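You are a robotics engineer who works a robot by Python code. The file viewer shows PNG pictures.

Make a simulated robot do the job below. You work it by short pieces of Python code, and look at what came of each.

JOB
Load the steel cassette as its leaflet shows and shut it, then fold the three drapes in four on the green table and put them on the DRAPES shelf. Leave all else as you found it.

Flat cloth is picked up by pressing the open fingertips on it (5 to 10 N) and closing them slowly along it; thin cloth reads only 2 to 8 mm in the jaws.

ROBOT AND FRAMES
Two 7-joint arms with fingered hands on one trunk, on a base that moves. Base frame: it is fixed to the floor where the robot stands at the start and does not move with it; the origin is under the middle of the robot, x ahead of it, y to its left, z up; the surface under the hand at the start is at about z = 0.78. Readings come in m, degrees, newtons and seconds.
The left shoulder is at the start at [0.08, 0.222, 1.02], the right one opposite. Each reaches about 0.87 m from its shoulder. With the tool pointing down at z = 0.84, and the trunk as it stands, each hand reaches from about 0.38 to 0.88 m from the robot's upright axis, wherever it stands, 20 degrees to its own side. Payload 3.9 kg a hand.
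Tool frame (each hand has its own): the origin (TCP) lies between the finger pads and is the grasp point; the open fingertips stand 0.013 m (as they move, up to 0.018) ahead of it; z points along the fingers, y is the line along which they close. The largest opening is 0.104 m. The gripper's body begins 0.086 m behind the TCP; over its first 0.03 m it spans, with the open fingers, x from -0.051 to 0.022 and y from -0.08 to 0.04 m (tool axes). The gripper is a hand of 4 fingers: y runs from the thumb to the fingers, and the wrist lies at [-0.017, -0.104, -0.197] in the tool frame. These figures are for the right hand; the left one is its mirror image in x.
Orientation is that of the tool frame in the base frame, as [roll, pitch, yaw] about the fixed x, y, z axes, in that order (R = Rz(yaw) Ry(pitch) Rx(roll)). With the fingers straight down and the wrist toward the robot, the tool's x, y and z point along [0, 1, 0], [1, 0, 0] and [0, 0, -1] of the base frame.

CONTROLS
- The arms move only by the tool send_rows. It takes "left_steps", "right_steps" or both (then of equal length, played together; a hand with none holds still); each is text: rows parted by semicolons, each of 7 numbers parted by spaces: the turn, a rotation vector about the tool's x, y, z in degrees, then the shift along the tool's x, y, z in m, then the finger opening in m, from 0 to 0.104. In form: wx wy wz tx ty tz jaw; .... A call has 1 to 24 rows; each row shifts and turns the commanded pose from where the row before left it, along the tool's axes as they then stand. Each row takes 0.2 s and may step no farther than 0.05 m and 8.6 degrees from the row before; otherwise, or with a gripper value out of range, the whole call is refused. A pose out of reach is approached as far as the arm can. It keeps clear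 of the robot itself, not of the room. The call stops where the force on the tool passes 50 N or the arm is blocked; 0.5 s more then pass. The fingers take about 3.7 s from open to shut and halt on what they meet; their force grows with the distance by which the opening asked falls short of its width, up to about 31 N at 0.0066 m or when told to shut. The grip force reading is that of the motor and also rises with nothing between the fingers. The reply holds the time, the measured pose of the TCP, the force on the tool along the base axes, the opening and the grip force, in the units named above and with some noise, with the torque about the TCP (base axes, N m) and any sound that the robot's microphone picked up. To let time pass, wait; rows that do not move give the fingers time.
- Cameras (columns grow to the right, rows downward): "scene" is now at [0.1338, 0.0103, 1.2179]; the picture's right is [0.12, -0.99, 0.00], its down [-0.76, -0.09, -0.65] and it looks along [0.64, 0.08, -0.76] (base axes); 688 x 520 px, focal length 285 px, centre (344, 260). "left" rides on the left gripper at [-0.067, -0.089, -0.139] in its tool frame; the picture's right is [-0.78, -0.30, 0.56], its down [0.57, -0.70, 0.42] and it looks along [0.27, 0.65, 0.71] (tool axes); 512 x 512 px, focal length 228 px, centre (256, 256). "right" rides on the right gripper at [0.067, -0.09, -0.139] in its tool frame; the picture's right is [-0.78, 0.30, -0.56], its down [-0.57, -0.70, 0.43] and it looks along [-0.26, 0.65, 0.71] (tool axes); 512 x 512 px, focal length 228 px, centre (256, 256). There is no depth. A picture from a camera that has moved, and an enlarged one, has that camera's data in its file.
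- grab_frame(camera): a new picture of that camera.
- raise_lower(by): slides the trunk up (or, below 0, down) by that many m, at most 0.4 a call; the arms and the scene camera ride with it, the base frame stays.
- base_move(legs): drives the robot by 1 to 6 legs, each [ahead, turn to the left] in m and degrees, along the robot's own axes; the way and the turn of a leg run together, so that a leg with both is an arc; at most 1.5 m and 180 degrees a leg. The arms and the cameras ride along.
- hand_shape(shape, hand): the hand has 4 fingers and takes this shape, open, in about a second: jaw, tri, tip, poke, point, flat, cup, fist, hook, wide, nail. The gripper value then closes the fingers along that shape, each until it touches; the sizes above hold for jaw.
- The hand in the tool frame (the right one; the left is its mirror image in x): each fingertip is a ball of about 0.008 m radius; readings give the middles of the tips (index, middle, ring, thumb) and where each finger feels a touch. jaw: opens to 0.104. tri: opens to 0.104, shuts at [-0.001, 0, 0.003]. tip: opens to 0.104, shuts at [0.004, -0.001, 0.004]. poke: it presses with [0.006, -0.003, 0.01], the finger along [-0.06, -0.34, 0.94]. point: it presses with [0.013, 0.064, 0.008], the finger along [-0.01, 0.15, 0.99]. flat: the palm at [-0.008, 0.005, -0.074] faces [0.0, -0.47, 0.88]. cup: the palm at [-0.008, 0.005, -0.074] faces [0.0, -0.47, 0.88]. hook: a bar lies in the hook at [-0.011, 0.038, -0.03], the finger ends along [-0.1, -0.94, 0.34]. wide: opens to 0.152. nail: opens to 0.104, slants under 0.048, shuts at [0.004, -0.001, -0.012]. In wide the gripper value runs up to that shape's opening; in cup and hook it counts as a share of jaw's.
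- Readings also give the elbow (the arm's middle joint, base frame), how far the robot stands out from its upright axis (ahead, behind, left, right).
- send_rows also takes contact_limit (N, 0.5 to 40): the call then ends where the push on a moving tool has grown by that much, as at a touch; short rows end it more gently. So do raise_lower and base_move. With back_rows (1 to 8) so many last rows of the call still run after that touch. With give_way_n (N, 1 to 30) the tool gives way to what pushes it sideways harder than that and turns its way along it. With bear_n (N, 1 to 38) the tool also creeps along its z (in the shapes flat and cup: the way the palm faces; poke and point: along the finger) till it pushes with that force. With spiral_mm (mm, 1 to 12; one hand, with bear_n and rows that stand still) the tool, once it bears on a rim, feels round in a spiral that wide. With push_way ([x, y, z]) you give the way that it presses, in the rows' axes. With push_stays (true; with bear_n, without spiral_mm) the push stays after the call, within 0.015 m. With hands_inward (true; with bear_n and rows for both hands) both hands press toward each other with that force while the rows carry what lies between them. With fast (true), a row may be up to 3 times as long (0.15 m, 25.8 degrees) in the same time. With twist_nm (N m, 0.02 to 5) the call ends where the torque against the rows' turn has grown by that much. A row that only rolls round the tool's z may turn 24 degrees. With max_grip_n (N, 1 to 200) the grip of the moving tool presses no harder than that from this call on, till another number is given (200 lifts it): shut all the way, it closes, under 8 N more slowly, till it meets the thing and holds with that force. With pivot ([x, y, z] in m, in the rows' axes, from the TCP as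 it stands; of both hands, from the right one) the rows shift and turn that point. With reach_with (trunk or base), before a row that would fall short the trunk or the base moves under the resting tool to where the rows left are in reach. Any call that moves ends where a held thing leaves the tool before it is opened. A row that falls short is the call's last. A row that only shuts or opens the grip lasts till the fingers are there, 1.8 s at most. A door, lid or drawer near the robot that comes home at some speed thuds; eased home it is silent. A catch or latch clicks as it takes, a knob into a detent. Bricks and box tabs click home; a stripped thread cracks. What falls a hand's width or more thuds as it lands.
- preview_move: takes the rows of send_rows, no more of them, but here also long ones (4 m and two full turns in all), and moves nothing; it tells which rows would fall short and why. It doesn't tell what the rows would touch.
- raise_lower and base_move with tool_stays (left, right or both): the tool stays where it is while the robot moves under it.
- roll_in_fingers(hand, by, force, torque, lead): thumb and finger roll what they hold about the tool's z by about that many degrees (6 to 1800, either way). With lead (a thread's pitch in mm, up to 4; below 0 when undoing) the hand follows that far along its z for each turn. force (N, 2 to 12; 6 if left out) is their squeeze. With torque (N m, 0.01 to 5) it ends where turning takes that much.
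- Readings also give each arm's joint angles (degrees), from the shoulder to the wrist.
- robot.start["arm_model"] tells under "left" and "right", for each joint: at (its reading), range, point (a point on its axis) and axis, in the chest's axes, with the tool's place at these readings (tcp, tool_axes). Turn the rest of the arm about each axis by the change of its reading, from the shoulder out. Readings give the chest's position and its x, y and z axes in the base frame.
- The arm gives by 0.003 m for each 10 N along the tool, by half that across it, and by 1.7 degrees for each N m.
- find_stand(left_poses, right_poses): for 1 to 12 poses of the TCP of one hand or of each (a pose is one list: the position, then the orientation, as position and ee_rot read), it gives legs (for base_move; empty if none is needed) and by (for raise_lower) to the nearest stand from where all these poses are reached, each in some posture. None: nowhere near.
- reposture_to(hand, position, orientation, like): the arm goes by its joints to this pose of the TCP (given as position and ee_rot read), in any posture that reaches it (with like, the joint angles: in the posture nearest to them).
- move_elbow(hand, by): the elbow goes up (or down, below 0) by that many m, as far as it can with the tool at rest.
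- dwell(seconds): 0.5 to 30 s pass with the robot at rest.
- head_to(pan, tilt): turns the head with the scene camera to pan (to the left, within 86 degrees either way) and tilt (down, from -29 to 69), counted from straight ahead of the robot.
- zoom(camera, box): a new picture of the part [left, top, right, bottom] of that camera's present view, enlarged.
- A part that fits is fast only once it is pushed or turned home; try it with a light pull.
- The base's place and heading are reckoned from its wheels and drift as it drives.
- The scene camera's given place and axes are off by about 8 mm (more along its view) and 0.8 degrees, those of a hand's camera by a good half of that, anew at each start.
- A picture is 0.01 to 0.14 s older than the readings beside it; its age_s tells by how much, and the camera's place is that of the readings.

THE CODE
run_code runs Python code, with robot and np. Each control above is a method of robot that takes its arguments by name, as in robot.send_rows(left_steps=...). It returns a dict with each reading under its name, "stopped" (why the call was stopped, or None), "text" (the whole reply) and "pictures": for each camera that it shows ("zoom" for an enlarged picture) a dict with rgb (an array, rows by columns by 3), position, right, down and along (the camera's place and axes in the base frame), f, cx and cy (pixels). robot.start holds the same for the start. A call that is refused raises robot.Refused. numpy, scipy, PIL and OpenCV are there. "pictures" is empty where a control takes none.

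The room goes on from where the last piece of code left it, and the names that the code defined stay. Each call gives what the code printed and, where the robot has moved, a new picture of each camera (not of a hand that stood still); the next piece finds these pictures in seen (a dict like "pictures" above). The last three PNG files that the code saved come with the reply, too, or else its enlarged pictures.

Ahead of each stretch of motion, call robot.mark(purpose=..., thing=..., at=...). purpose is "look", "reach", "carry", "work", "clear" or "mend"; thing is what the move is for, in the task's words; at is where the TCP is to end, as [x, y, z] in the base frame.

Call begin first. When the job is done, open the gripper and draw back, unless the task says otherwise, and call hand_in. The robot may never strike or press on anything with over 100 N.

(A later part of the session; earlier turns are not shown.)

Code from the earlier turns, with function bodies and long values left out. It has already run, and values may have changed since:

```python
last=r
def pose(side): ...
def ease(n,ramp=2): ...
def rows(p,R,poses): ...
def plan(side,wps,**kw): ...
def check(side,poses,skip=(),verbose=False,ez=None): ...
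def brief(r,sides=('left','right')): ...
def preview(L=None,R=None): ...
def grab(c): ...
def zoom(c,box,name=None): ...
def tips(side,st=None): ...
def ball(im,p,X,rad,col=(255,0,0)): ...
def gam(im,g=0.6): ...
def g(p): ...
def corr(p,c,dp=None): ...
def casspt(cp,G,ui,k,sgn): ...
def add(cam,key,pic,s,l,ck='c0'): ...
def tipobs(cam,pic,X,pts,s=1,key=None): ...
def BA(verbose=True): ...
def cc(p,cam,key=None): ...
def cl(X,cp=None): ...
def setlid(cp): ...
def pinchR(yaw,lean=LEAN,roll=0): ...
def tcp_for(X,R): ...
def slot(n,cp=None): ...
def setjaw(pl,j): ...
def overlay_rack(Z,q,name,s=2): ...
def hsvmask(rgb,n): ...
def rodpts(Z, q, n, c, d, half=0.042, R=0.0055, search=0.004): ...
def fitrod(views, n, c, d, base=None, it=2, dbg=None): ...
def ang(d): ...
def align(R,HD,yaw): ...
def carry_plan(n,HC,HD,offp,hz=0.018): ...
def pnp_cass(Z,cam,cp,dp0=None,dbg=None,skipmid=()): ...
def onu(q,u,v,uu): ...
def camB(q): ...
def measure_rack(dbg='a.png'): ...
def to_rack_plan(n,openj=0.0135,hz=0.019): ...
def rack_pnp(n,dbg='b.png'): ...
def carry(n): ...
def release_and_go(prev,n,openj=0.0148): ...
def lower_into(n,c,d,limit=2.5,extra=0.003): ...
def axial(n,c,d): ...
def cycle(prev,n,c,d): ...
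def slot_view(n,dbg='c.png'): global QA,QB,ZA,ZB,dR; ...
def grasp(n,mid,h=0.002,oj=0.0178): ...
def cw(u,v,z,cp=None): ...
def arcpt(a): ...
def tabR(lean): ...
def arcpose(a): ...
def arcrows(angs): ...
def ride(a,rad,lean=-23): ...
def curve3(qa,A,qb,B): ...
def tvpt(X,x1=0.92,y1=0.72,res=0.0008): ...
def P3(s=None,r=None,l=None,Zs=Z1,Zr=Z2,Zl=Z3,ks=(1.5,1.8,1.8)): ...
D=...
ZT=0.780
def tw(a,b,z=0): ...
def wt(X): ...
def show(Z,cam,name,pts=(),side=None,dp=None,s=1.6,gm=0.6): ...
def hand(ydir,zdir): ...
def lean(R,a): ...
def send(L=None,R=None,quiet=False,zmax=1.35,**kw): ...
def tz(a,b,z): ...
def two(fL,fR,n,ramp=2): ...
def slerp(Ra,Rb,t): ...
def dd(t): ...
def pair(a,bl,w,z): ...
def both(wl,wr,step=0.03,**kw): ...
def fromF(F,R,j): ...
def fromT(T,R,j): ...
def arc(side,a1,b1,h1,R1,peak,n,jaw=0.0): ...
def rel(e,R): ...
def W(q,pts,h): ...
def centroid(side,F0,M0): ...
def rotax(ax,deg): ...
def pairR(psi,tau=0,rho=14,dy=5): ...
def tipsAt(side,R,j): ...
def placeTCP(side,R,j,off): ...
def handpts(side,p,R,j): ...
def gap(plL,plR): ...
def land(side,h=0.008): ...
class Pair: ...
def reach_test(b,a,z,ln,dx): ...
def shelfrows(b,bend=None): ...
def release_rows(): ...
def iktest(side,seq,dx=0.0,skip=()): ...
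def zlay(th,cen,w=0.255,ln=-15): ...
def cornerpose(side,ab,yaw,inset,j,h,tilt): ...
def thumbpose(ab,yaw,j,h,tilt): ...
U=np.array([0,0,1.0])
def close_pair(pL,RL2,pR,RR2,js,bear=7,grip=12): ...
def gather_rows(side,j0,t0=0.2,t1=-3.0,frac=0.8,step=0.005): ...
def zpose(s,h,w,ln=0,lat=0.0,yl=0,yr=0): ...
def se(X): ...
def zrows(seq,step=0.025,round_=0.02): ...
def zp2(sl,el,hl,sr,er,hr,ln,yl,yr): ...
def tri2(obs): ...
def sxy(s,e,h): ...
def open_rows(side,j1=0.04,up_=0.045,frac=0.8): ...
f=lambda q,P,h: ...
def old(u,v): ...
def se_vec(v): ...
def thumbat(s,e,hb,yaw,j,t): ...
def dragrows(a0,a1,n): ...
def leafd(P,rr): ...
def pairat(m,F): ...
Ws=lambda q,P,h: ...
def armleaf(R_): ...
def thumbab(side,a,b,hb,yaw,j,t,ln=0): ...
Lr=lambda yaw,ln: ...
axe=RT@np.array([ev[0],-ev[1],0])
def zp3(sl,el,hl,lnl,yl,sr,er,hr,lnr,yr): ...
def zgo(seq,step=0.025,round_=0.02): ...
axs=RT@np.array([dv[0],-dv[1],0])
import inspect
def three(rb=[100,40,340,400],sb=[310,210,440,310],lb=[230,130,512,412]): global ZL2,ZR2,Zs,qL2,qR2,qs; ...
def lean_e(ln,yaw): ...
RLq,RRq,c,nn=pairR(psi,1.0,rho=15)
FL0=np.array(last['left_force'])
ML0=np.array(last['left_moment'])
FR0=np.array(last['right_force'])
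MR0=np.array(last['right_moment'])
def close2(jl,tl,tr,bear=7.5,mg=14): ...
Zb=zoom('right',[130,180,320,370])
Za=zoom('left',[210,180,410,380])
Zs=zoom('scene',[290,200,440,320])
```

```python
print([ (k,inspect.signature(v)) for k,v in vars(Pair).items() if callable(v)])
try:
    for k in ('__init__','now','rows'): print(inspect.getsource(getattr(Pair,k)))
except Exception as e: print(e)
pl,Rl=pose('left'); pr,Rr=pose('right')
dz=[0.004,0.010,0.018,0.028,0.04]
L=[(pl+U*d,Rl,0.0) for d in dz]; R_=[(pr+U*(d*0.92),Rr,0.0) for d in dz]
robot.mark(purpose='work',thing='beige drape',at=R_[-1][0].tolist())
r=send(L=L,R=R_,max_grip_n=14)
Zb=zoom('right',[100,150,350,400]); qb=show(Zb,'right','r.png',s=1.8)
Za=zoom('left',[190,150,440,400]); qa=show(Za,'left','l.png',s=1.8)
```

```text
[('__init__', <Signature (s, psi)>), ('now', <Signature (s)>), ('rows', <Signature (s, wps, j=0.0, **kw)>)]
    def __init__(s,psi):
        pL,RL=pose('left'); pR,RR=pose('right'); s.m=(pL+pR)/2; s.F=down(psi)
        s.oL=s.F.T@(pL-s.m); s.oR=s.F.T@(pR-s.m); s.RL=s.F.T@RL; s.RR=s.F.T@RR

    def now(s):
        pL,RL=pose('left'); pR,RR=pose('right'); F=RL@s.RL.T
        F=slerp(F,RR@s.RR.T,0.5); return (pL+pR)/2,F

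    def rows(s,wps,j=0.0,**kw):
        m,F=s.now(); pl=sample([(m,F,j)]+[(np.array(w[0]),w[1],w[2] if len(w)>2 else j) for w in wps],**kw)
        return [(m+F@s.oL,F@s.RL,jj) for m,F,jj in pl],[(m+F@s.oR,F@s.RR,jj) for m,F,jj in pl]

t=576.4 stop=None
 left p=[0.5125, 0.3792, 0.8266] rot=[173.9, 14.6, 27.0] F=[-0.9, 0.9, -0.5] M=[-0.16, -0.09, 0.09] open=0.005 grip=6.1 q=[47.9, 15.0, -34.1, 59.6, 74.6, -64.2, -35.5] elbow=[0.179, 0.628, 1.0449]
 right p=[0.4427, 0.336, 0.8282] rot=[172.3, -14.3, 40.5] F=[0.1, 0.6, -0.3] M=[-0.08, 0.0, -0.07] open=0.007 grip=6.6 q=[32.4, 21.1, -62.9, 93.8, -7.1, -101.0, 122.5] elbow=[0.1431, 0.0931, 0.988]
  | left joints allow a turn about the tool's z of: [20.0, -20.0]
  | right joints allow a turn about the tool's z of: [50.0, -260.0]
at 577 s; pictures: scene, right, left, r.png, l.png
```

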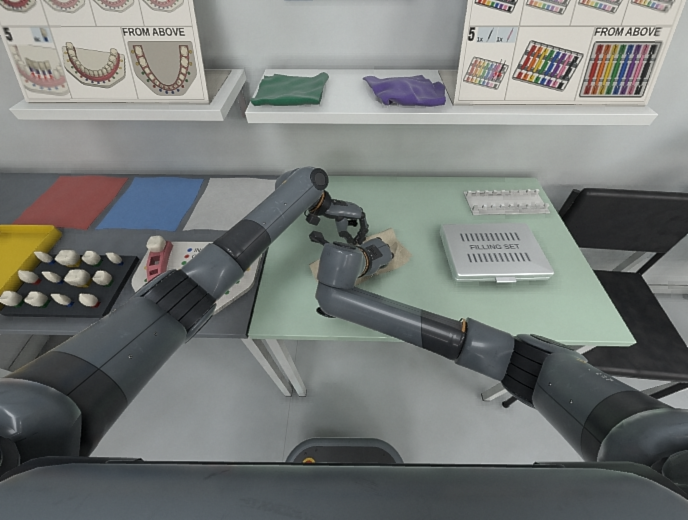

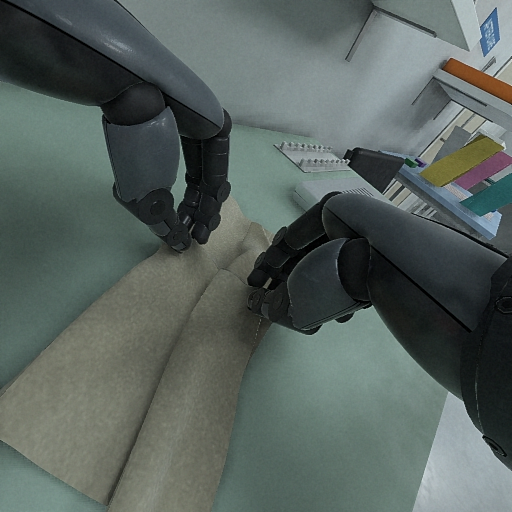

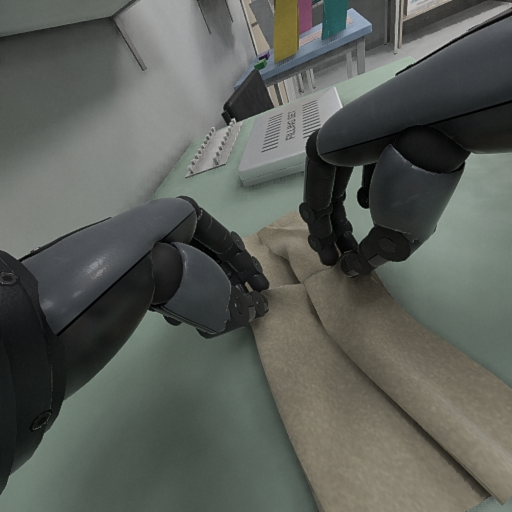

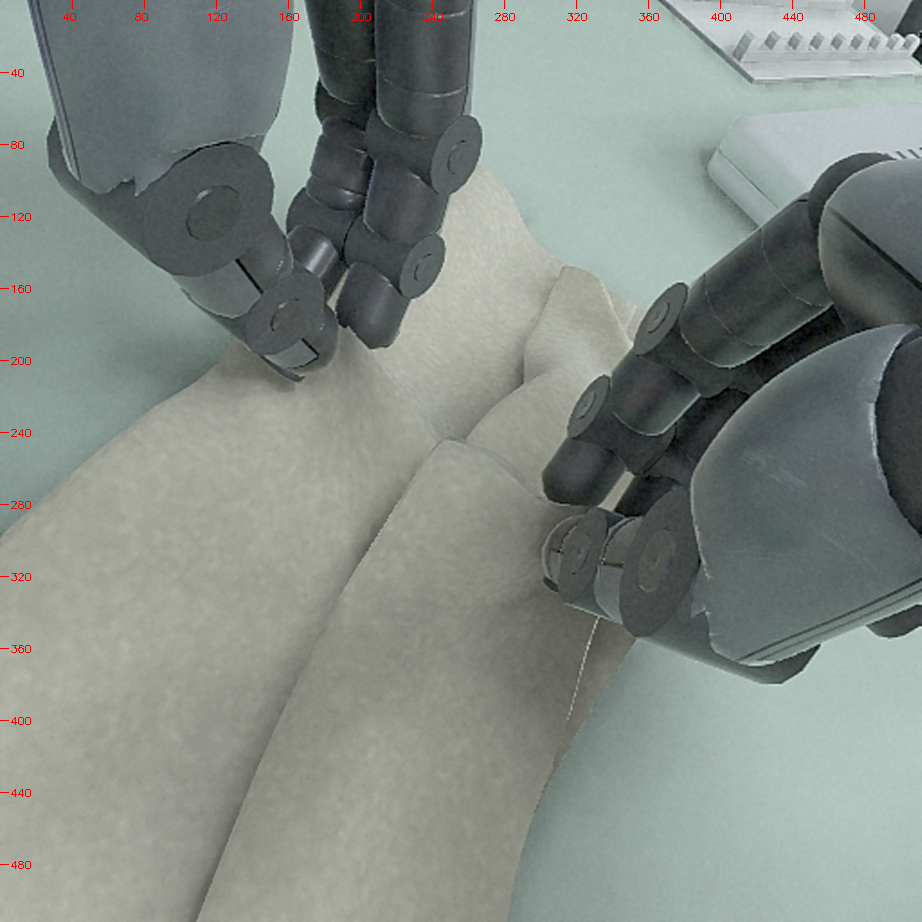

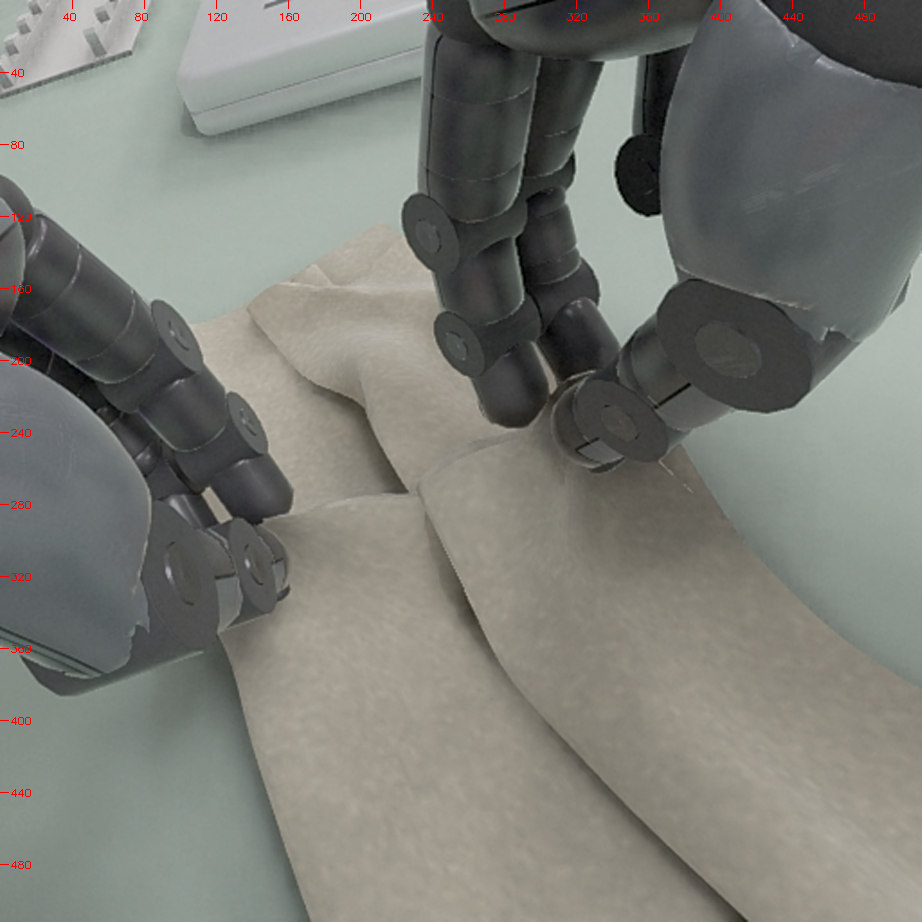

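```python
Zs=zoom('scene',[300,215,420,305]); qs=show(Zs,'scene','s.png',dp=D['s8'],s=1.4)
Zb=zoom('right',[130,190,240,300]); qb=show(Zb,'right','r.png',s=1.8)
Za=zoom('left',[295,215,415,335]); qa=show(Za,'left','l.png',s=1.8)
print(last['left_fingertips'],last['right_fingertips'])
```

```text
[[-0.0084, 0.0098, 0.0027], [0.0103, 0.0092, 0.0031], [0.03, -0.0047, -0.0656], [-0.0014, -0.0059, 0.0006]] [[0.0078, 0.0108, 0.0024], [-0.0112, 0.0094, 0.0027], [-0.0304, -0.0051, -0.0642], [0.0009, -0.0058, 0.0008]]
at 577 s; pictures: s.png, r.png, l.png
```

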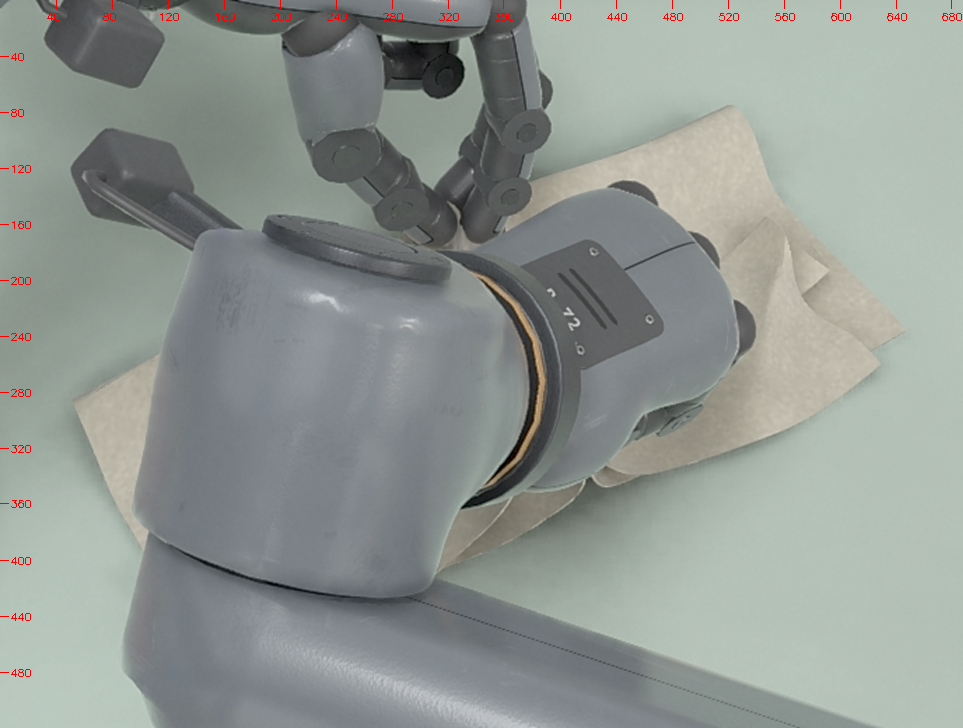

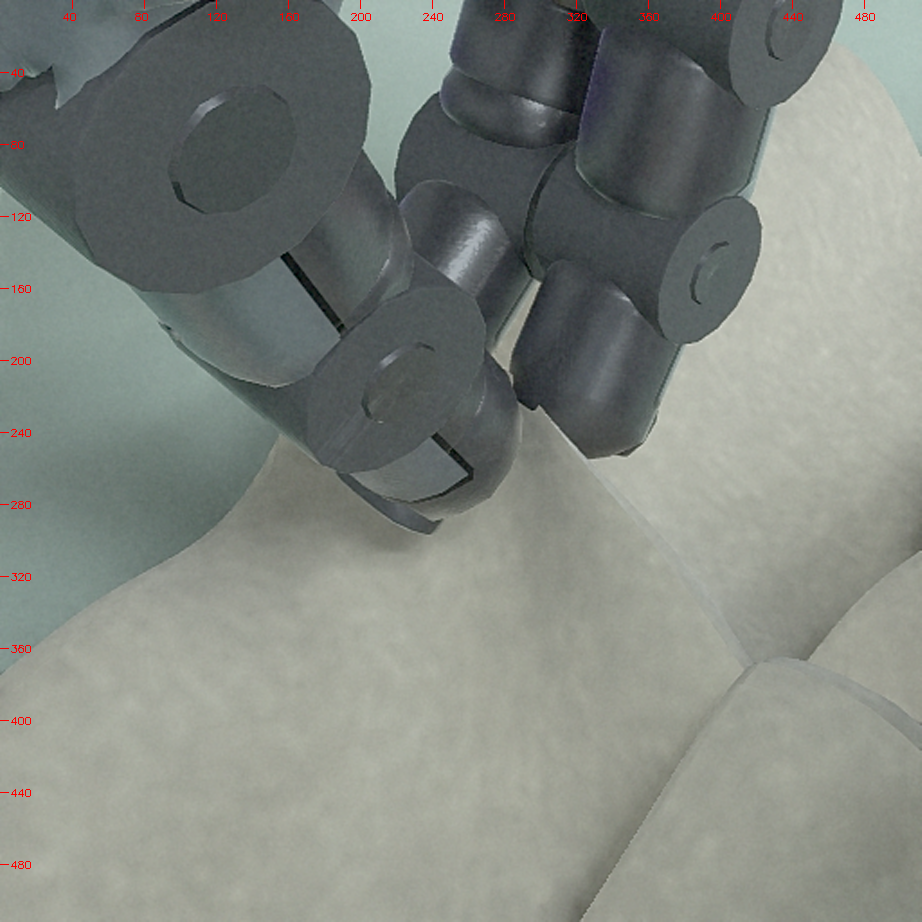

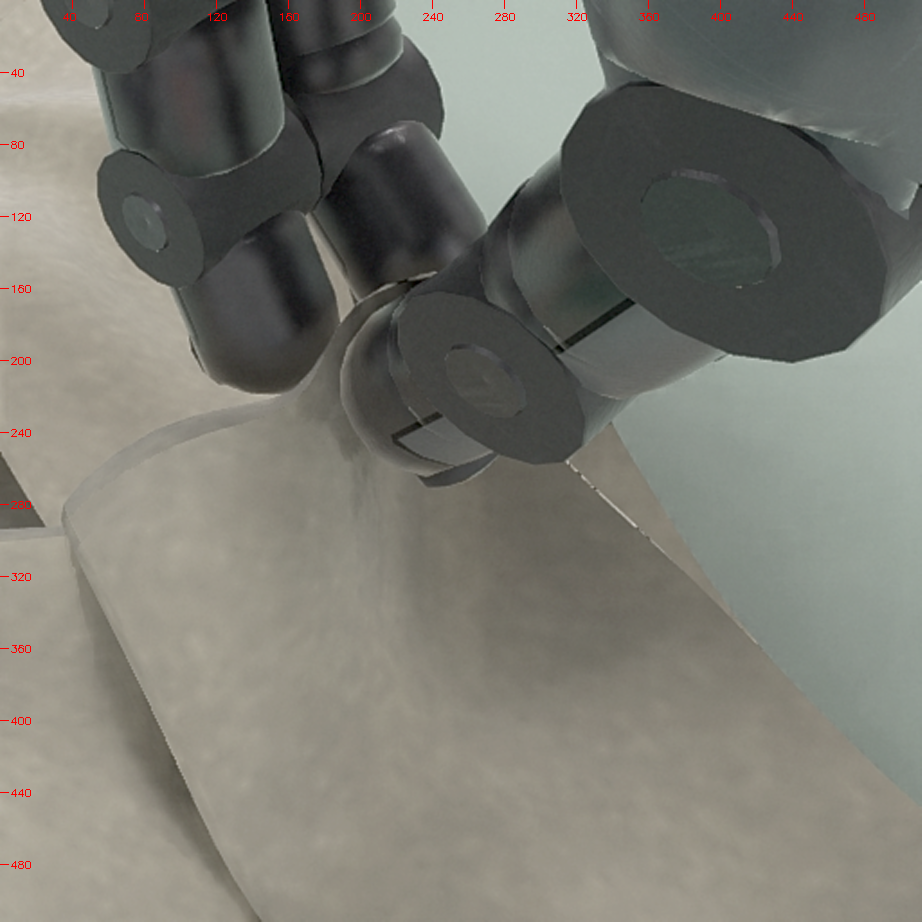

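```python
pl,Rl=pose('left'); pr,Rr=pose('right')
RL3=rotax(c,-0.3)@RLq; RR3=rotax(c,-1.7)@RRq
def at(p,h,de=0): q=p.copy(); q[2]=ZT+h; return q+axe*de
L=[(at(pl,0.036),Rl,0.0),(at(pl,0.028),Rl,0.0),(at(pl,0.027),slerp(Rl,RL3,0.3),0.018),(at(pl,0.028),slerp(Rl,RL3,0.6),0.026),(at(pl,0.029),slerp(Rl,RL3,0.8),0.034),(at(pl,0.029),RL3,0.042),(at(pl,0.028),RL3,0.048),(at(pl,0.028),RL3,0.048)]
R_=[(at(pr,0.040),Rr,0.0),(at(pr,0.033),Rr,0.0),(at(pr,0.032),slerp(Rr,RR3,0.3),0.018),(at(pr,0.033),slerp(Rr,RR3,0.6),0.026),(at(pr,0.034),slerp(Rr,RR3,0.8),0.034),(at(pr,0.034),RR3,0.042),(at(pr,0.033),RR3,0.048),(at(pr,0.033),RR3,0.048)]
print(gap(L,R_))
robot.mark(purpose='mend',thing='beige drape',at=R_[-1][0].tolist())
r=send(L=L,R=R_)
Zb=zoom('right',[100,150,350,400]); qb=show(Zb,'right','r.png',s=1.8,pts=land('right',0.004)+land('left',0.004))
Za=zoom('left',[190,150,440,400]); qa=show(Za,'left','l.png',s=1.8,pts=land('right',0.004)+land('left',0.004))
Zs=zoom('scene',[300,215,420,305]); qs=show(Zs,'scene','s.png',dp=D['s8'],s=1.4)
```

```text
[0.012 0.012 0.011 0.011 0.011 0.011 0.011 0.011]
t=578.8 stop=None
 left p=[0.5129, 0.3795, 0.808] rot=[176.8, 14.9, 27.8] F=[-0.8, 0.9, -0.4] M=[-0.13, -0.1, 0.09] open=0.0466 grip=0.1 q=[50.0, 12.8, -35.4, 53.5, 74.2, -64.0, -36.8] elbow=[0.1849, 0.6141, 1.0519]
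 right p=[0.4432, 0.3364, 0.8129] rot=[175.6, -14.8, 39.2] F=[0.3, 0.3, -0.1] M=[-0.04, 0.04, -0.05] open=0.0461 grip=0.0 q=[31.6, 21.4, -62.3, 92.9, -4.9, -98.0, 123.8] elbow=[0.1389, 0.0902, 0.9869]
  | left joints allow a turn about the tool's z of: [10.0, -20.0]
  | right joints allow a turn about the tool's z of: [50.0, -260.0]
at 579 s; pictures: scene, right, left, r.png, l.png, s.png
```

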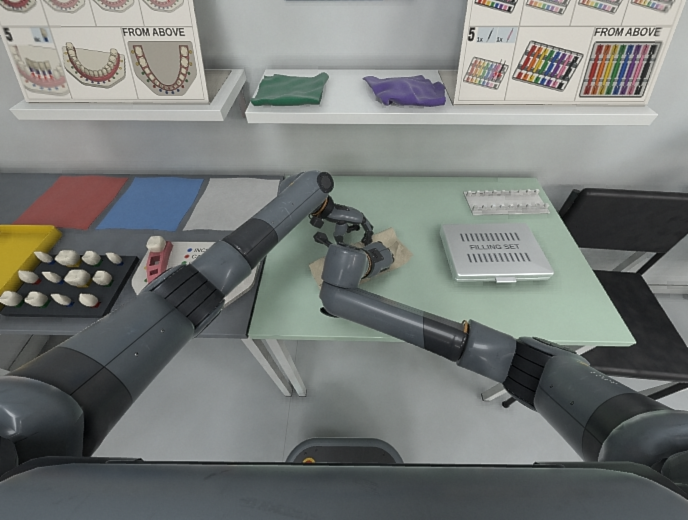

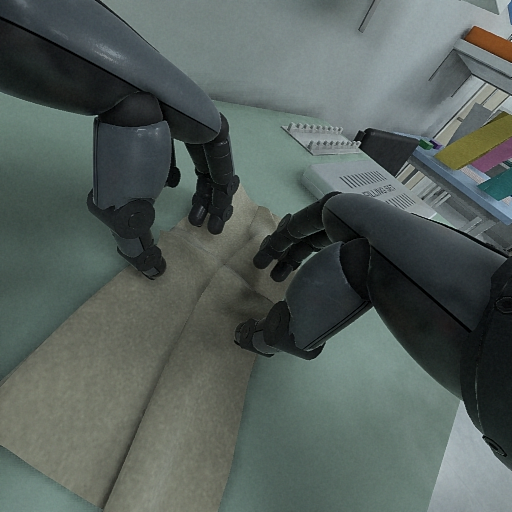

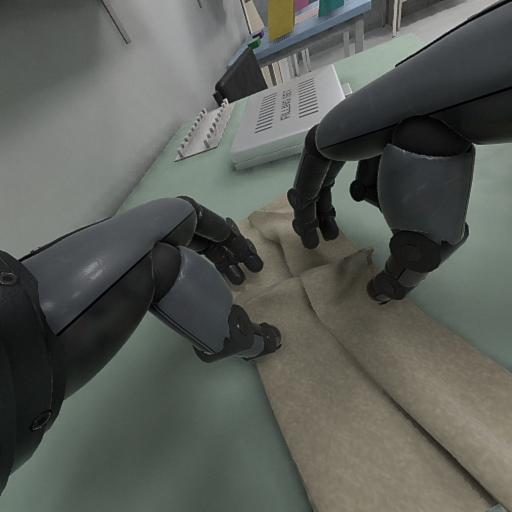

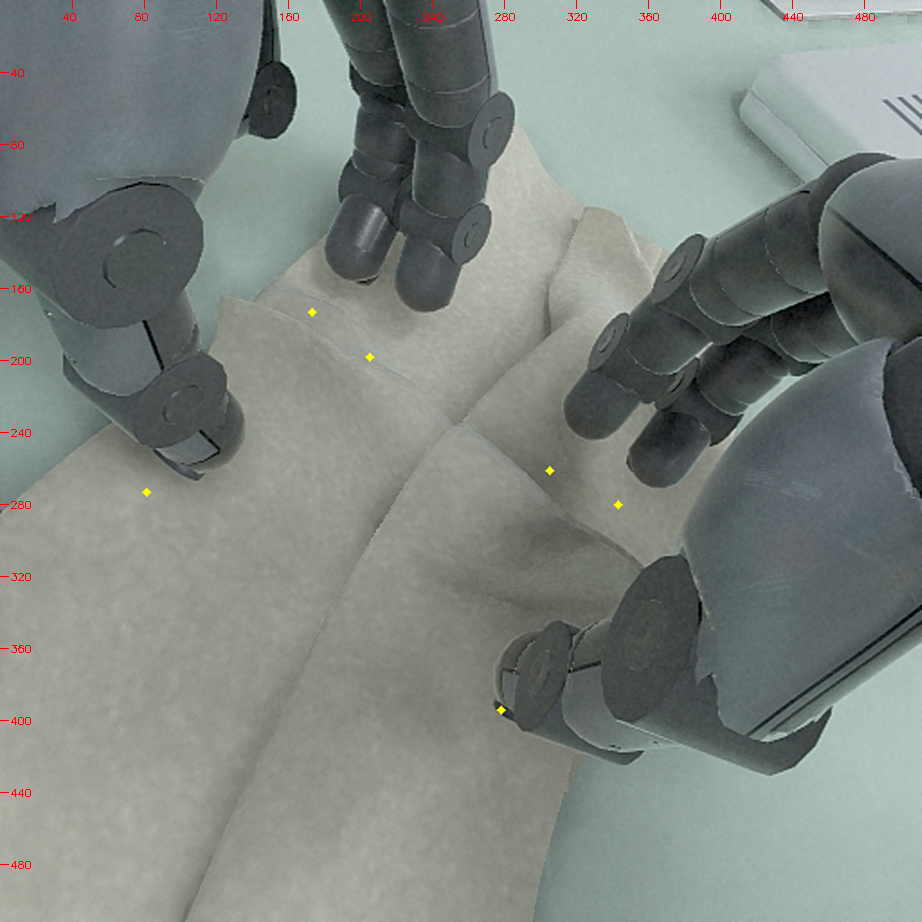

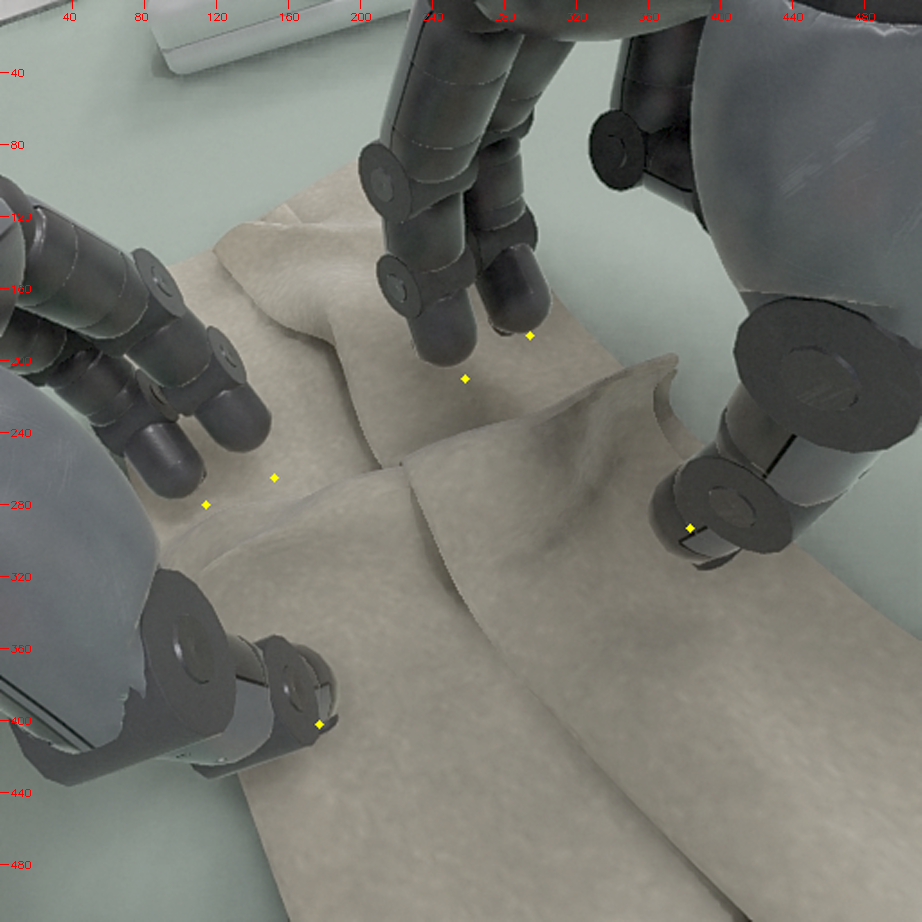

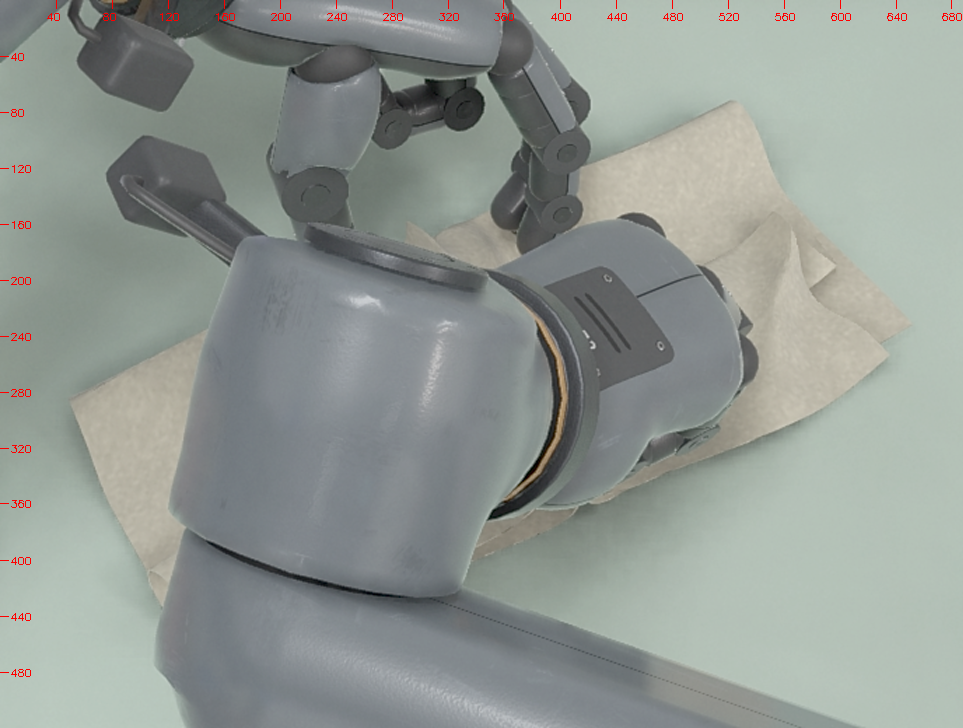

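```python
print(f(qs,np.array([(72,402),(735,100),(910,325)])/1.4,0.005),f(qs,np.array([(408,222)])/1.4,0.018))
pl,Rl=pose('left'); pr,Rr=pose('right')
L=[(at(pl,0.024)+axs*0.003,RL3,0.048),(at(pl,0.021)+axs*0.003,RL3,0.048)]; R_=[(at(pr,0.029)-axs*0.002,RR3,0.048),(at(pr,0.026)-axs*0.002,RR3,0.048)]
L+=[L[-1]]*4; R_+=[R_[-1]]*4
robot.mark(purpose='work',thing='beige drape',at=at(R_[-1][0],0.018).tolist())
r=send(L=L,R=R_,bear_n=8)
print(centroid('left',FL0,ML0),centroid('right',FR0,MR0))
print('tips',[se(t).tolist() for t in tips('left')[[0,1,3]]],[se(t).tolist() for t in tips('right')[[0,1,3]]])
```

```text
[[0.08, -0.1], [0.072, 0.179], [-0.047, 0.164]] [[0.078, 0.035]]
t=580.4 stop=None
 left p=[0.5137, 0.3788, 0.7945] rot=[177.4, 14.2, 28.3] F=[0.7, 1.8, 7.0] M=[-0.14, -0.17, 0.1] open=0.0479 grip=0.0 q=[50.9, 11.1, -35.9, 49.3, 73.9, -62.4, -38.7] elbow=[0.187, 0.6051, 1.054]
 right p=[0.4434, 0.337, 0.7997] rot=[176.3, -14.7, 39.8] F=[-0.9, -1.5, 9.3] M=[0.18, 0.23, 0.02] open=0.0475 grip=0.0 q=[31.1, 21.0, -62.6, 90.8, -4.9, -95.5, 123.9] elbow=[0.137, 0.091, 0.9851]
  | left_mean force: [0.48, 1.76, 6.08]
  | left_touch: [-, [0.0167, 0.0304, 0.0123], -, -]
  | right_mean force: [-0.73, -0.7, 6.27]
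  | right_touch: [-, -, -, [-0.0067, -0.0339, 0.0117]]
  | left joints allow a turn about the tool's z of: [10.0, -20.0]
  | right joints allow a turn about the tool's z of: [50.0, -260.0]
(array([0.007, 0.004]), array([1.7, 1. , 7.3])) (array([-0.0012, -0.0303]), array([-1.2, -1.8,  9.3]))
tips [[0.041, 0.058, 0.014], [0.063, 0.061, 0.009], [0.059, -0.004, 0.01]] [[-0.013, 0.052, 0.02], [-0.033, 0.053, 0.015], [-0.027, -0.01, 0.014]]
at 580 s; pictures: scene, right, left
```

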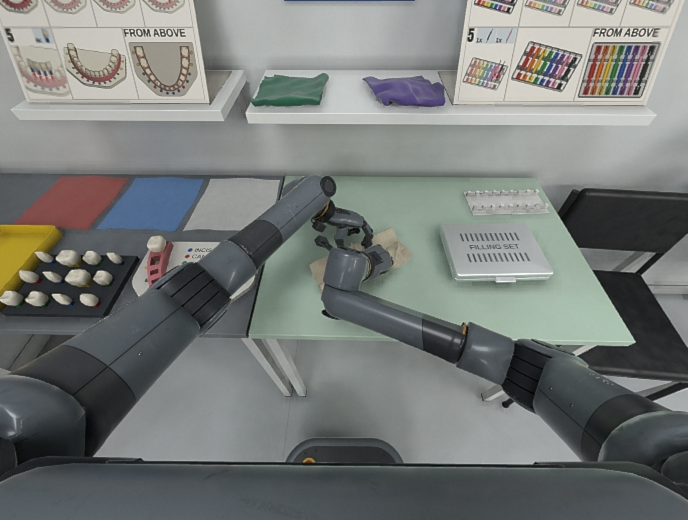

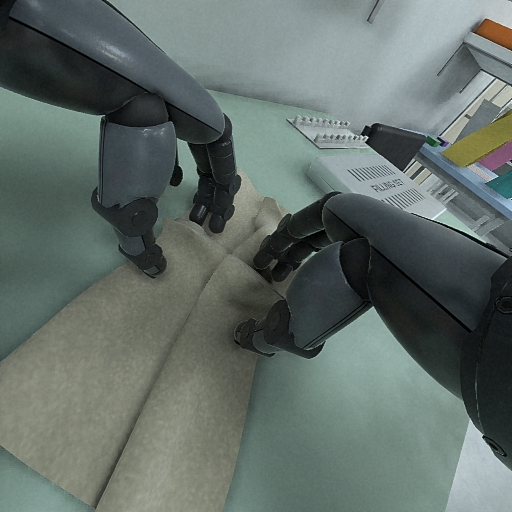

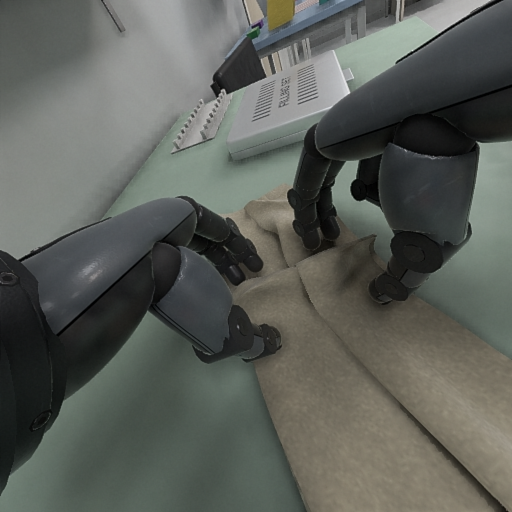

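```python
print(gap([(*pose('left'),0.045)],[(*pose('right'),0.045)]))
r=close2([0.044,0.040,0.036,0.032],[0.2,0.6,1.0,1.4],[-0.4,-0.2,0.2,0.7],bear=8)
Zb=zoom('right',[130,180,320,370]); qb=show(Zb,'right','r.png',s=1.8)
Za=zoom('left',[210,180,410,380]); qa=show(Za,'left','l.png',s=1.8)
Zs=zoom('scene',[300,215,420,305]); qs=show(Zs,'scene','s.png',dp=D['s8'],s=1.4)
```

```text
[0.009]
t=581.8 stop=None
 left p=[0.513, 0.3773, 0.7924] rot=[175.7, 14.3, 27.7] F=[-0.2, -0.1, 7.5] M=[-0.17, -0.16, 0.08] open=0.0205 grip=2.5 q=[50.0, 11.2, -35.1, 49.7, 74.9, -61.7, -40.3] elbow=[0.1852, 0.6062, 1.0499]
 right p=[0.4444, 0.3365, 0.7974] rot=[175.1, -14.6, 39.5] F=[0.7, -1.0, 7.3] M=[-0.15, 0.04, -0.06] open=0.0227 grip=1.8 q=[31.4, 20.4, -63.2, 89.6, -5.7, -95.8, 124.5] elbow=[0.1381, 0.0951, 0.9841]
  | left_touch: [-, [0.0161, 0.0124, 0.0099], -, -]
  | left joints allow a turn about the tool's z of: [10.0, -20.0]
  | right joints allow a turn about the tool's z of: [50.0, -260.0]
(array([0.0038, 0.0064]), array([ 0.8, -0.9,  7.8])) (array([-0.0101,  0.0129]), array([ 0.4, -1.3,  7.3]))
tips [[0.043, 0.045, 0.013], [0.063, 0.046, 0.009], [0.054, 0.017, 0.011]] [[-0.017, 0.039, 0.018], [-0.035, 0.04, 0.015], [-0.025, 0.009, 0.015]]
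at 582 s; pictures: scene, right, left, r.png, l.png, s.png
```

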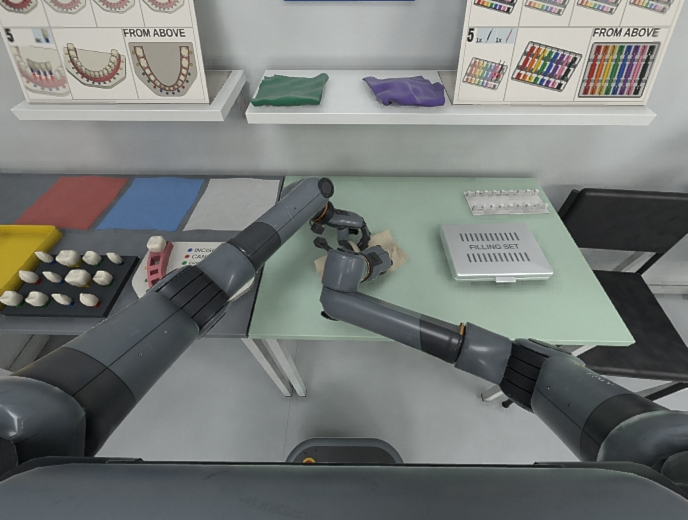

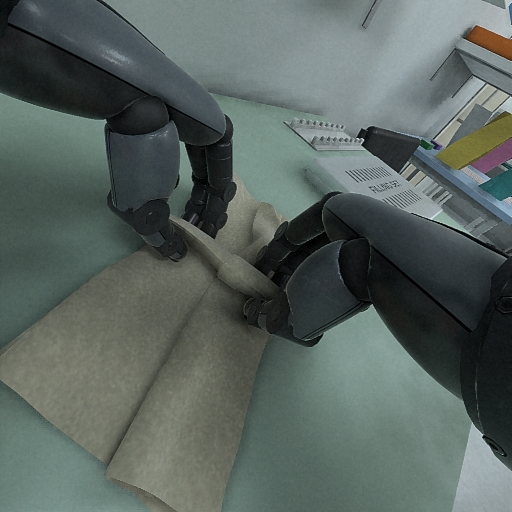

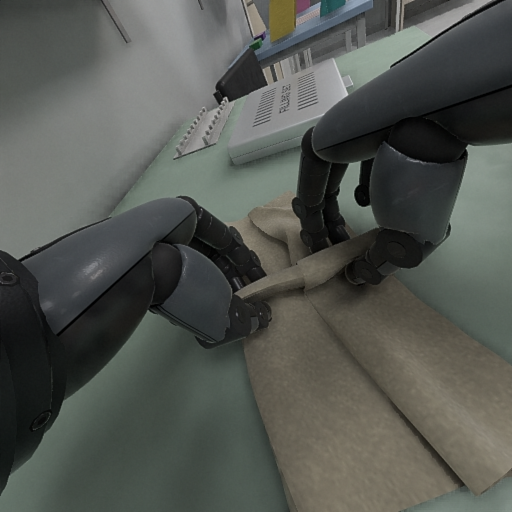

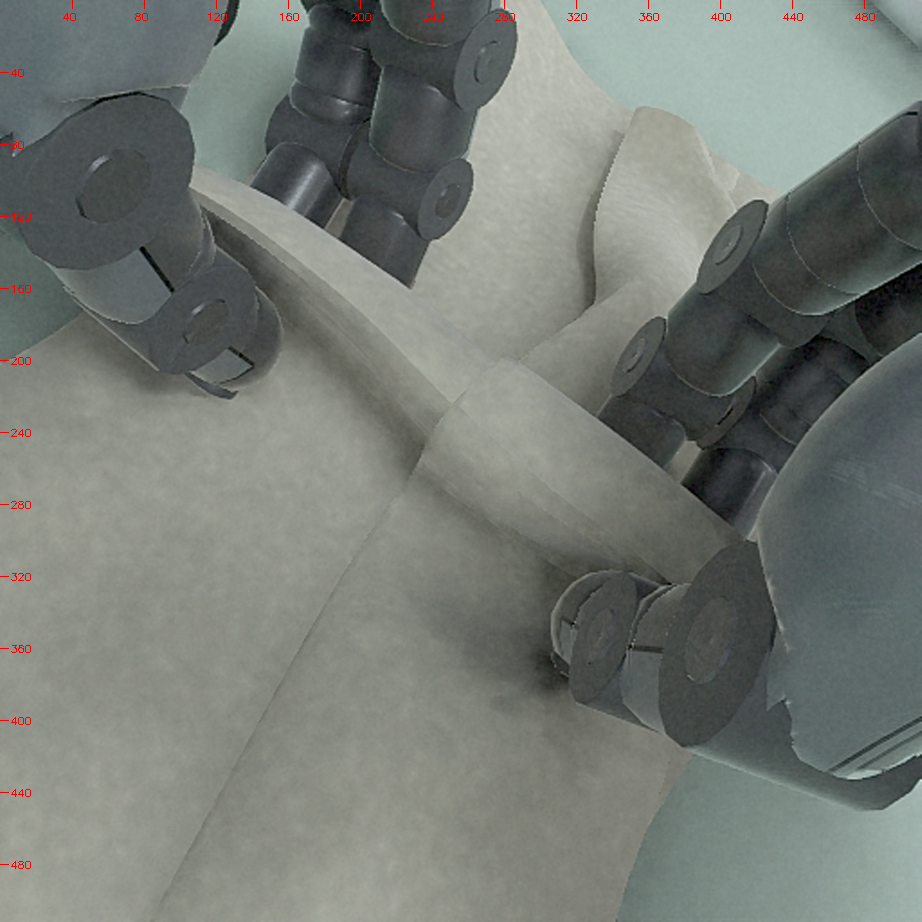

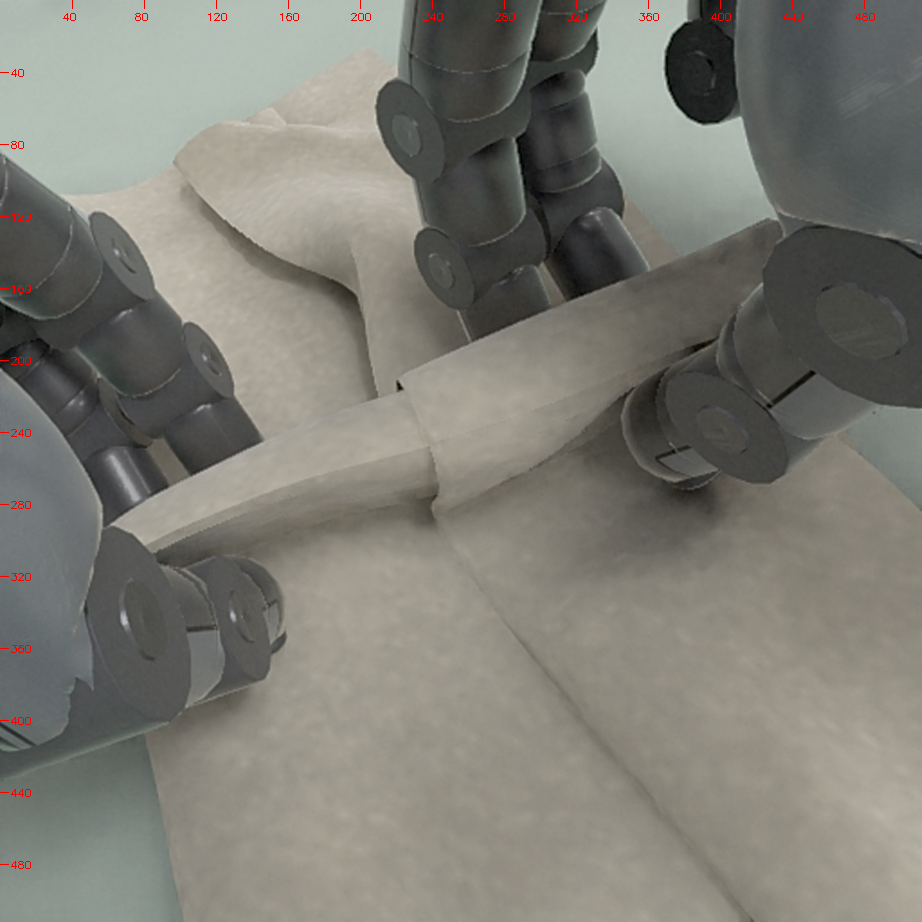

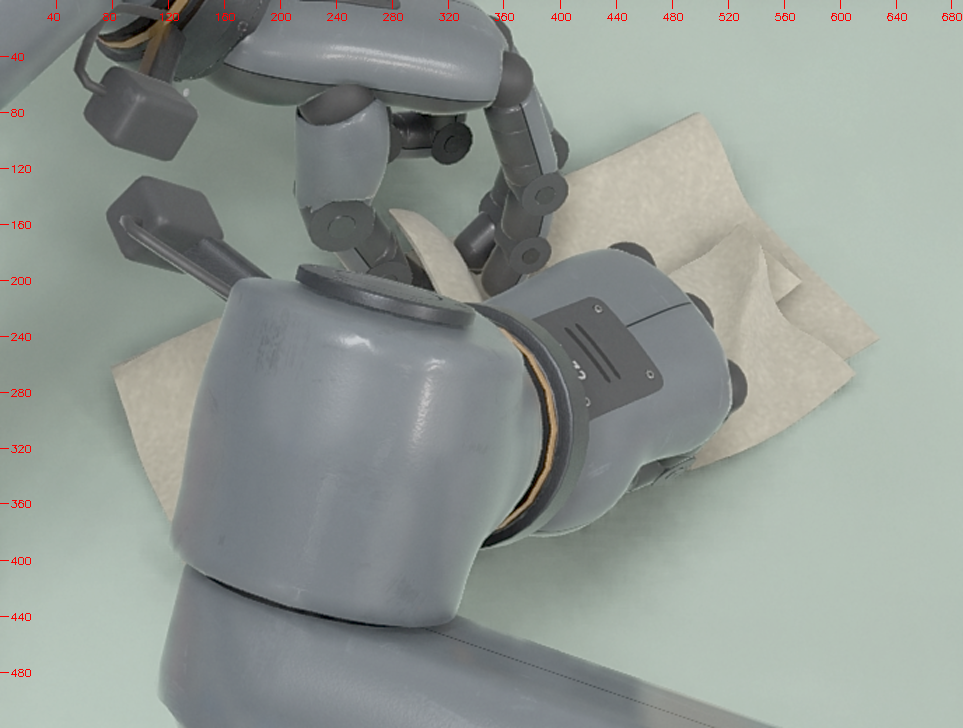

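```python
r=close2([0.017,0.013,0.0,0.0],[0.8,1.6,2.2,2.4],[0.8,1.6,2.2,2.4],bear=7,mg=12)
pl,Rl=pose('left'); pr,Rr=pose('right')
dz=[0.004,0.010,0.018,0.028,0.04]
L=[(pl+U*d+axs*min(d,0.02)*0.05,Rl,0.0) for d in dz]; R_=[(pr+U*(d*0.92)-axs*min(d,0.02)*0.05,Rr,0.0) for d in dz]
robot.mark(purpose='work',thing='beige drape',at=R_[-1][0].tolist())
r=send(L=L,R=R_,max_grip_n=12)
Zb=zoom('right',[100,150,350,400]); qb=show(Zb,'right','r.png',s=1.8)
Za=zoom('left',[190,150,440,400]); qa=show(Za,'left','l.png',s=1.8)
Zs=zoom('scene',[300,215,420,305]); qs=show(Zs,'scene','s.png',dp=D['s8'],s=1.4)
```

```text
t=583.1 stop=None
 left p=[0.5123, 0.3768, 0.7922] rot=[173.5, 14.2, 27.5] F=[-0.9, 0.4, 7.6] M=[-0.15, -0.14, 0.08] open=0.013 grip=11.9 q=[48.3, 11.8, -34.2, 51.7, 75.4, -60.7, -41.3] elbow=[0.179, 0.6119, 1.044]
 right p=[0.4441, 0.3365, 0.7962] rot=[172.7, -14.4, 40.1] F=[0.9, -0.8, 7.4] M=[-0.17, -0.01, -0.06] open=0.0148 grip=11.7 q=[31.7, 19.8, -64.4, 88.5, -7.5, -96.6, 125.0] elbow=[0.1388, 0.098, 0.984]
  | left_touch: [-, [0.0158, 0.0068, 0.0103], -, -]
  | left joints allow a turn about the tool's z of: [10.0, -20.0]
  | right joints allow a turn about the tool's z of: [50.0, -260.0]
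(array([0.0027, 0.0029]), array([ 0.1, -0.4,  7.9])) (array([-0.0068,  0.0189]), array([ 0.6, -1.1,  7.4]))
tips [[0.043, 0.039, 0.013], [0.063, 0.041, 0.008], [0.053, 0.022, 0.011]] [[-0.017, 0.034, 0.016], [-0.035, 0.034, 0.014], [-0.025, 0.016, 0.016]]
t=584.6 stop=None
 left p=[0.5128, 0.3797, 0.8271] rot=[173.9, 14.4, 27.6] F=[-1.3, 0.9, -0.5] M=[-0.16, -0.09, 0.08] open=0.0061 grip=5.7 q=[47.4, 14.8, -33.7, 60.2, 73.6, -64.0, -34.9] elbow=[0.177, 0.628, 1.0428]
 right p=[0.4443, 0.336, 0.8295] rot=[173.1, -14.1, 40.1] F=[0.8, 0.7, -0.2] M=[-0.07, 0.01, -0.07] open=0.007 grip=12.1 q=[32.2, 20.6, -61.8, 93.6, -6.8, -100.8, 121.8] elbow=[0.1419, 0.0938, 0.9869]
  | left joints allow a turn about the tool's z of: [20.0, -20.0]
  | right joints allow a turn about the tool's z of: [40.0, -260.0]
at 585 s; pictures: scene, right, left, r.png, l.png, s.png
```

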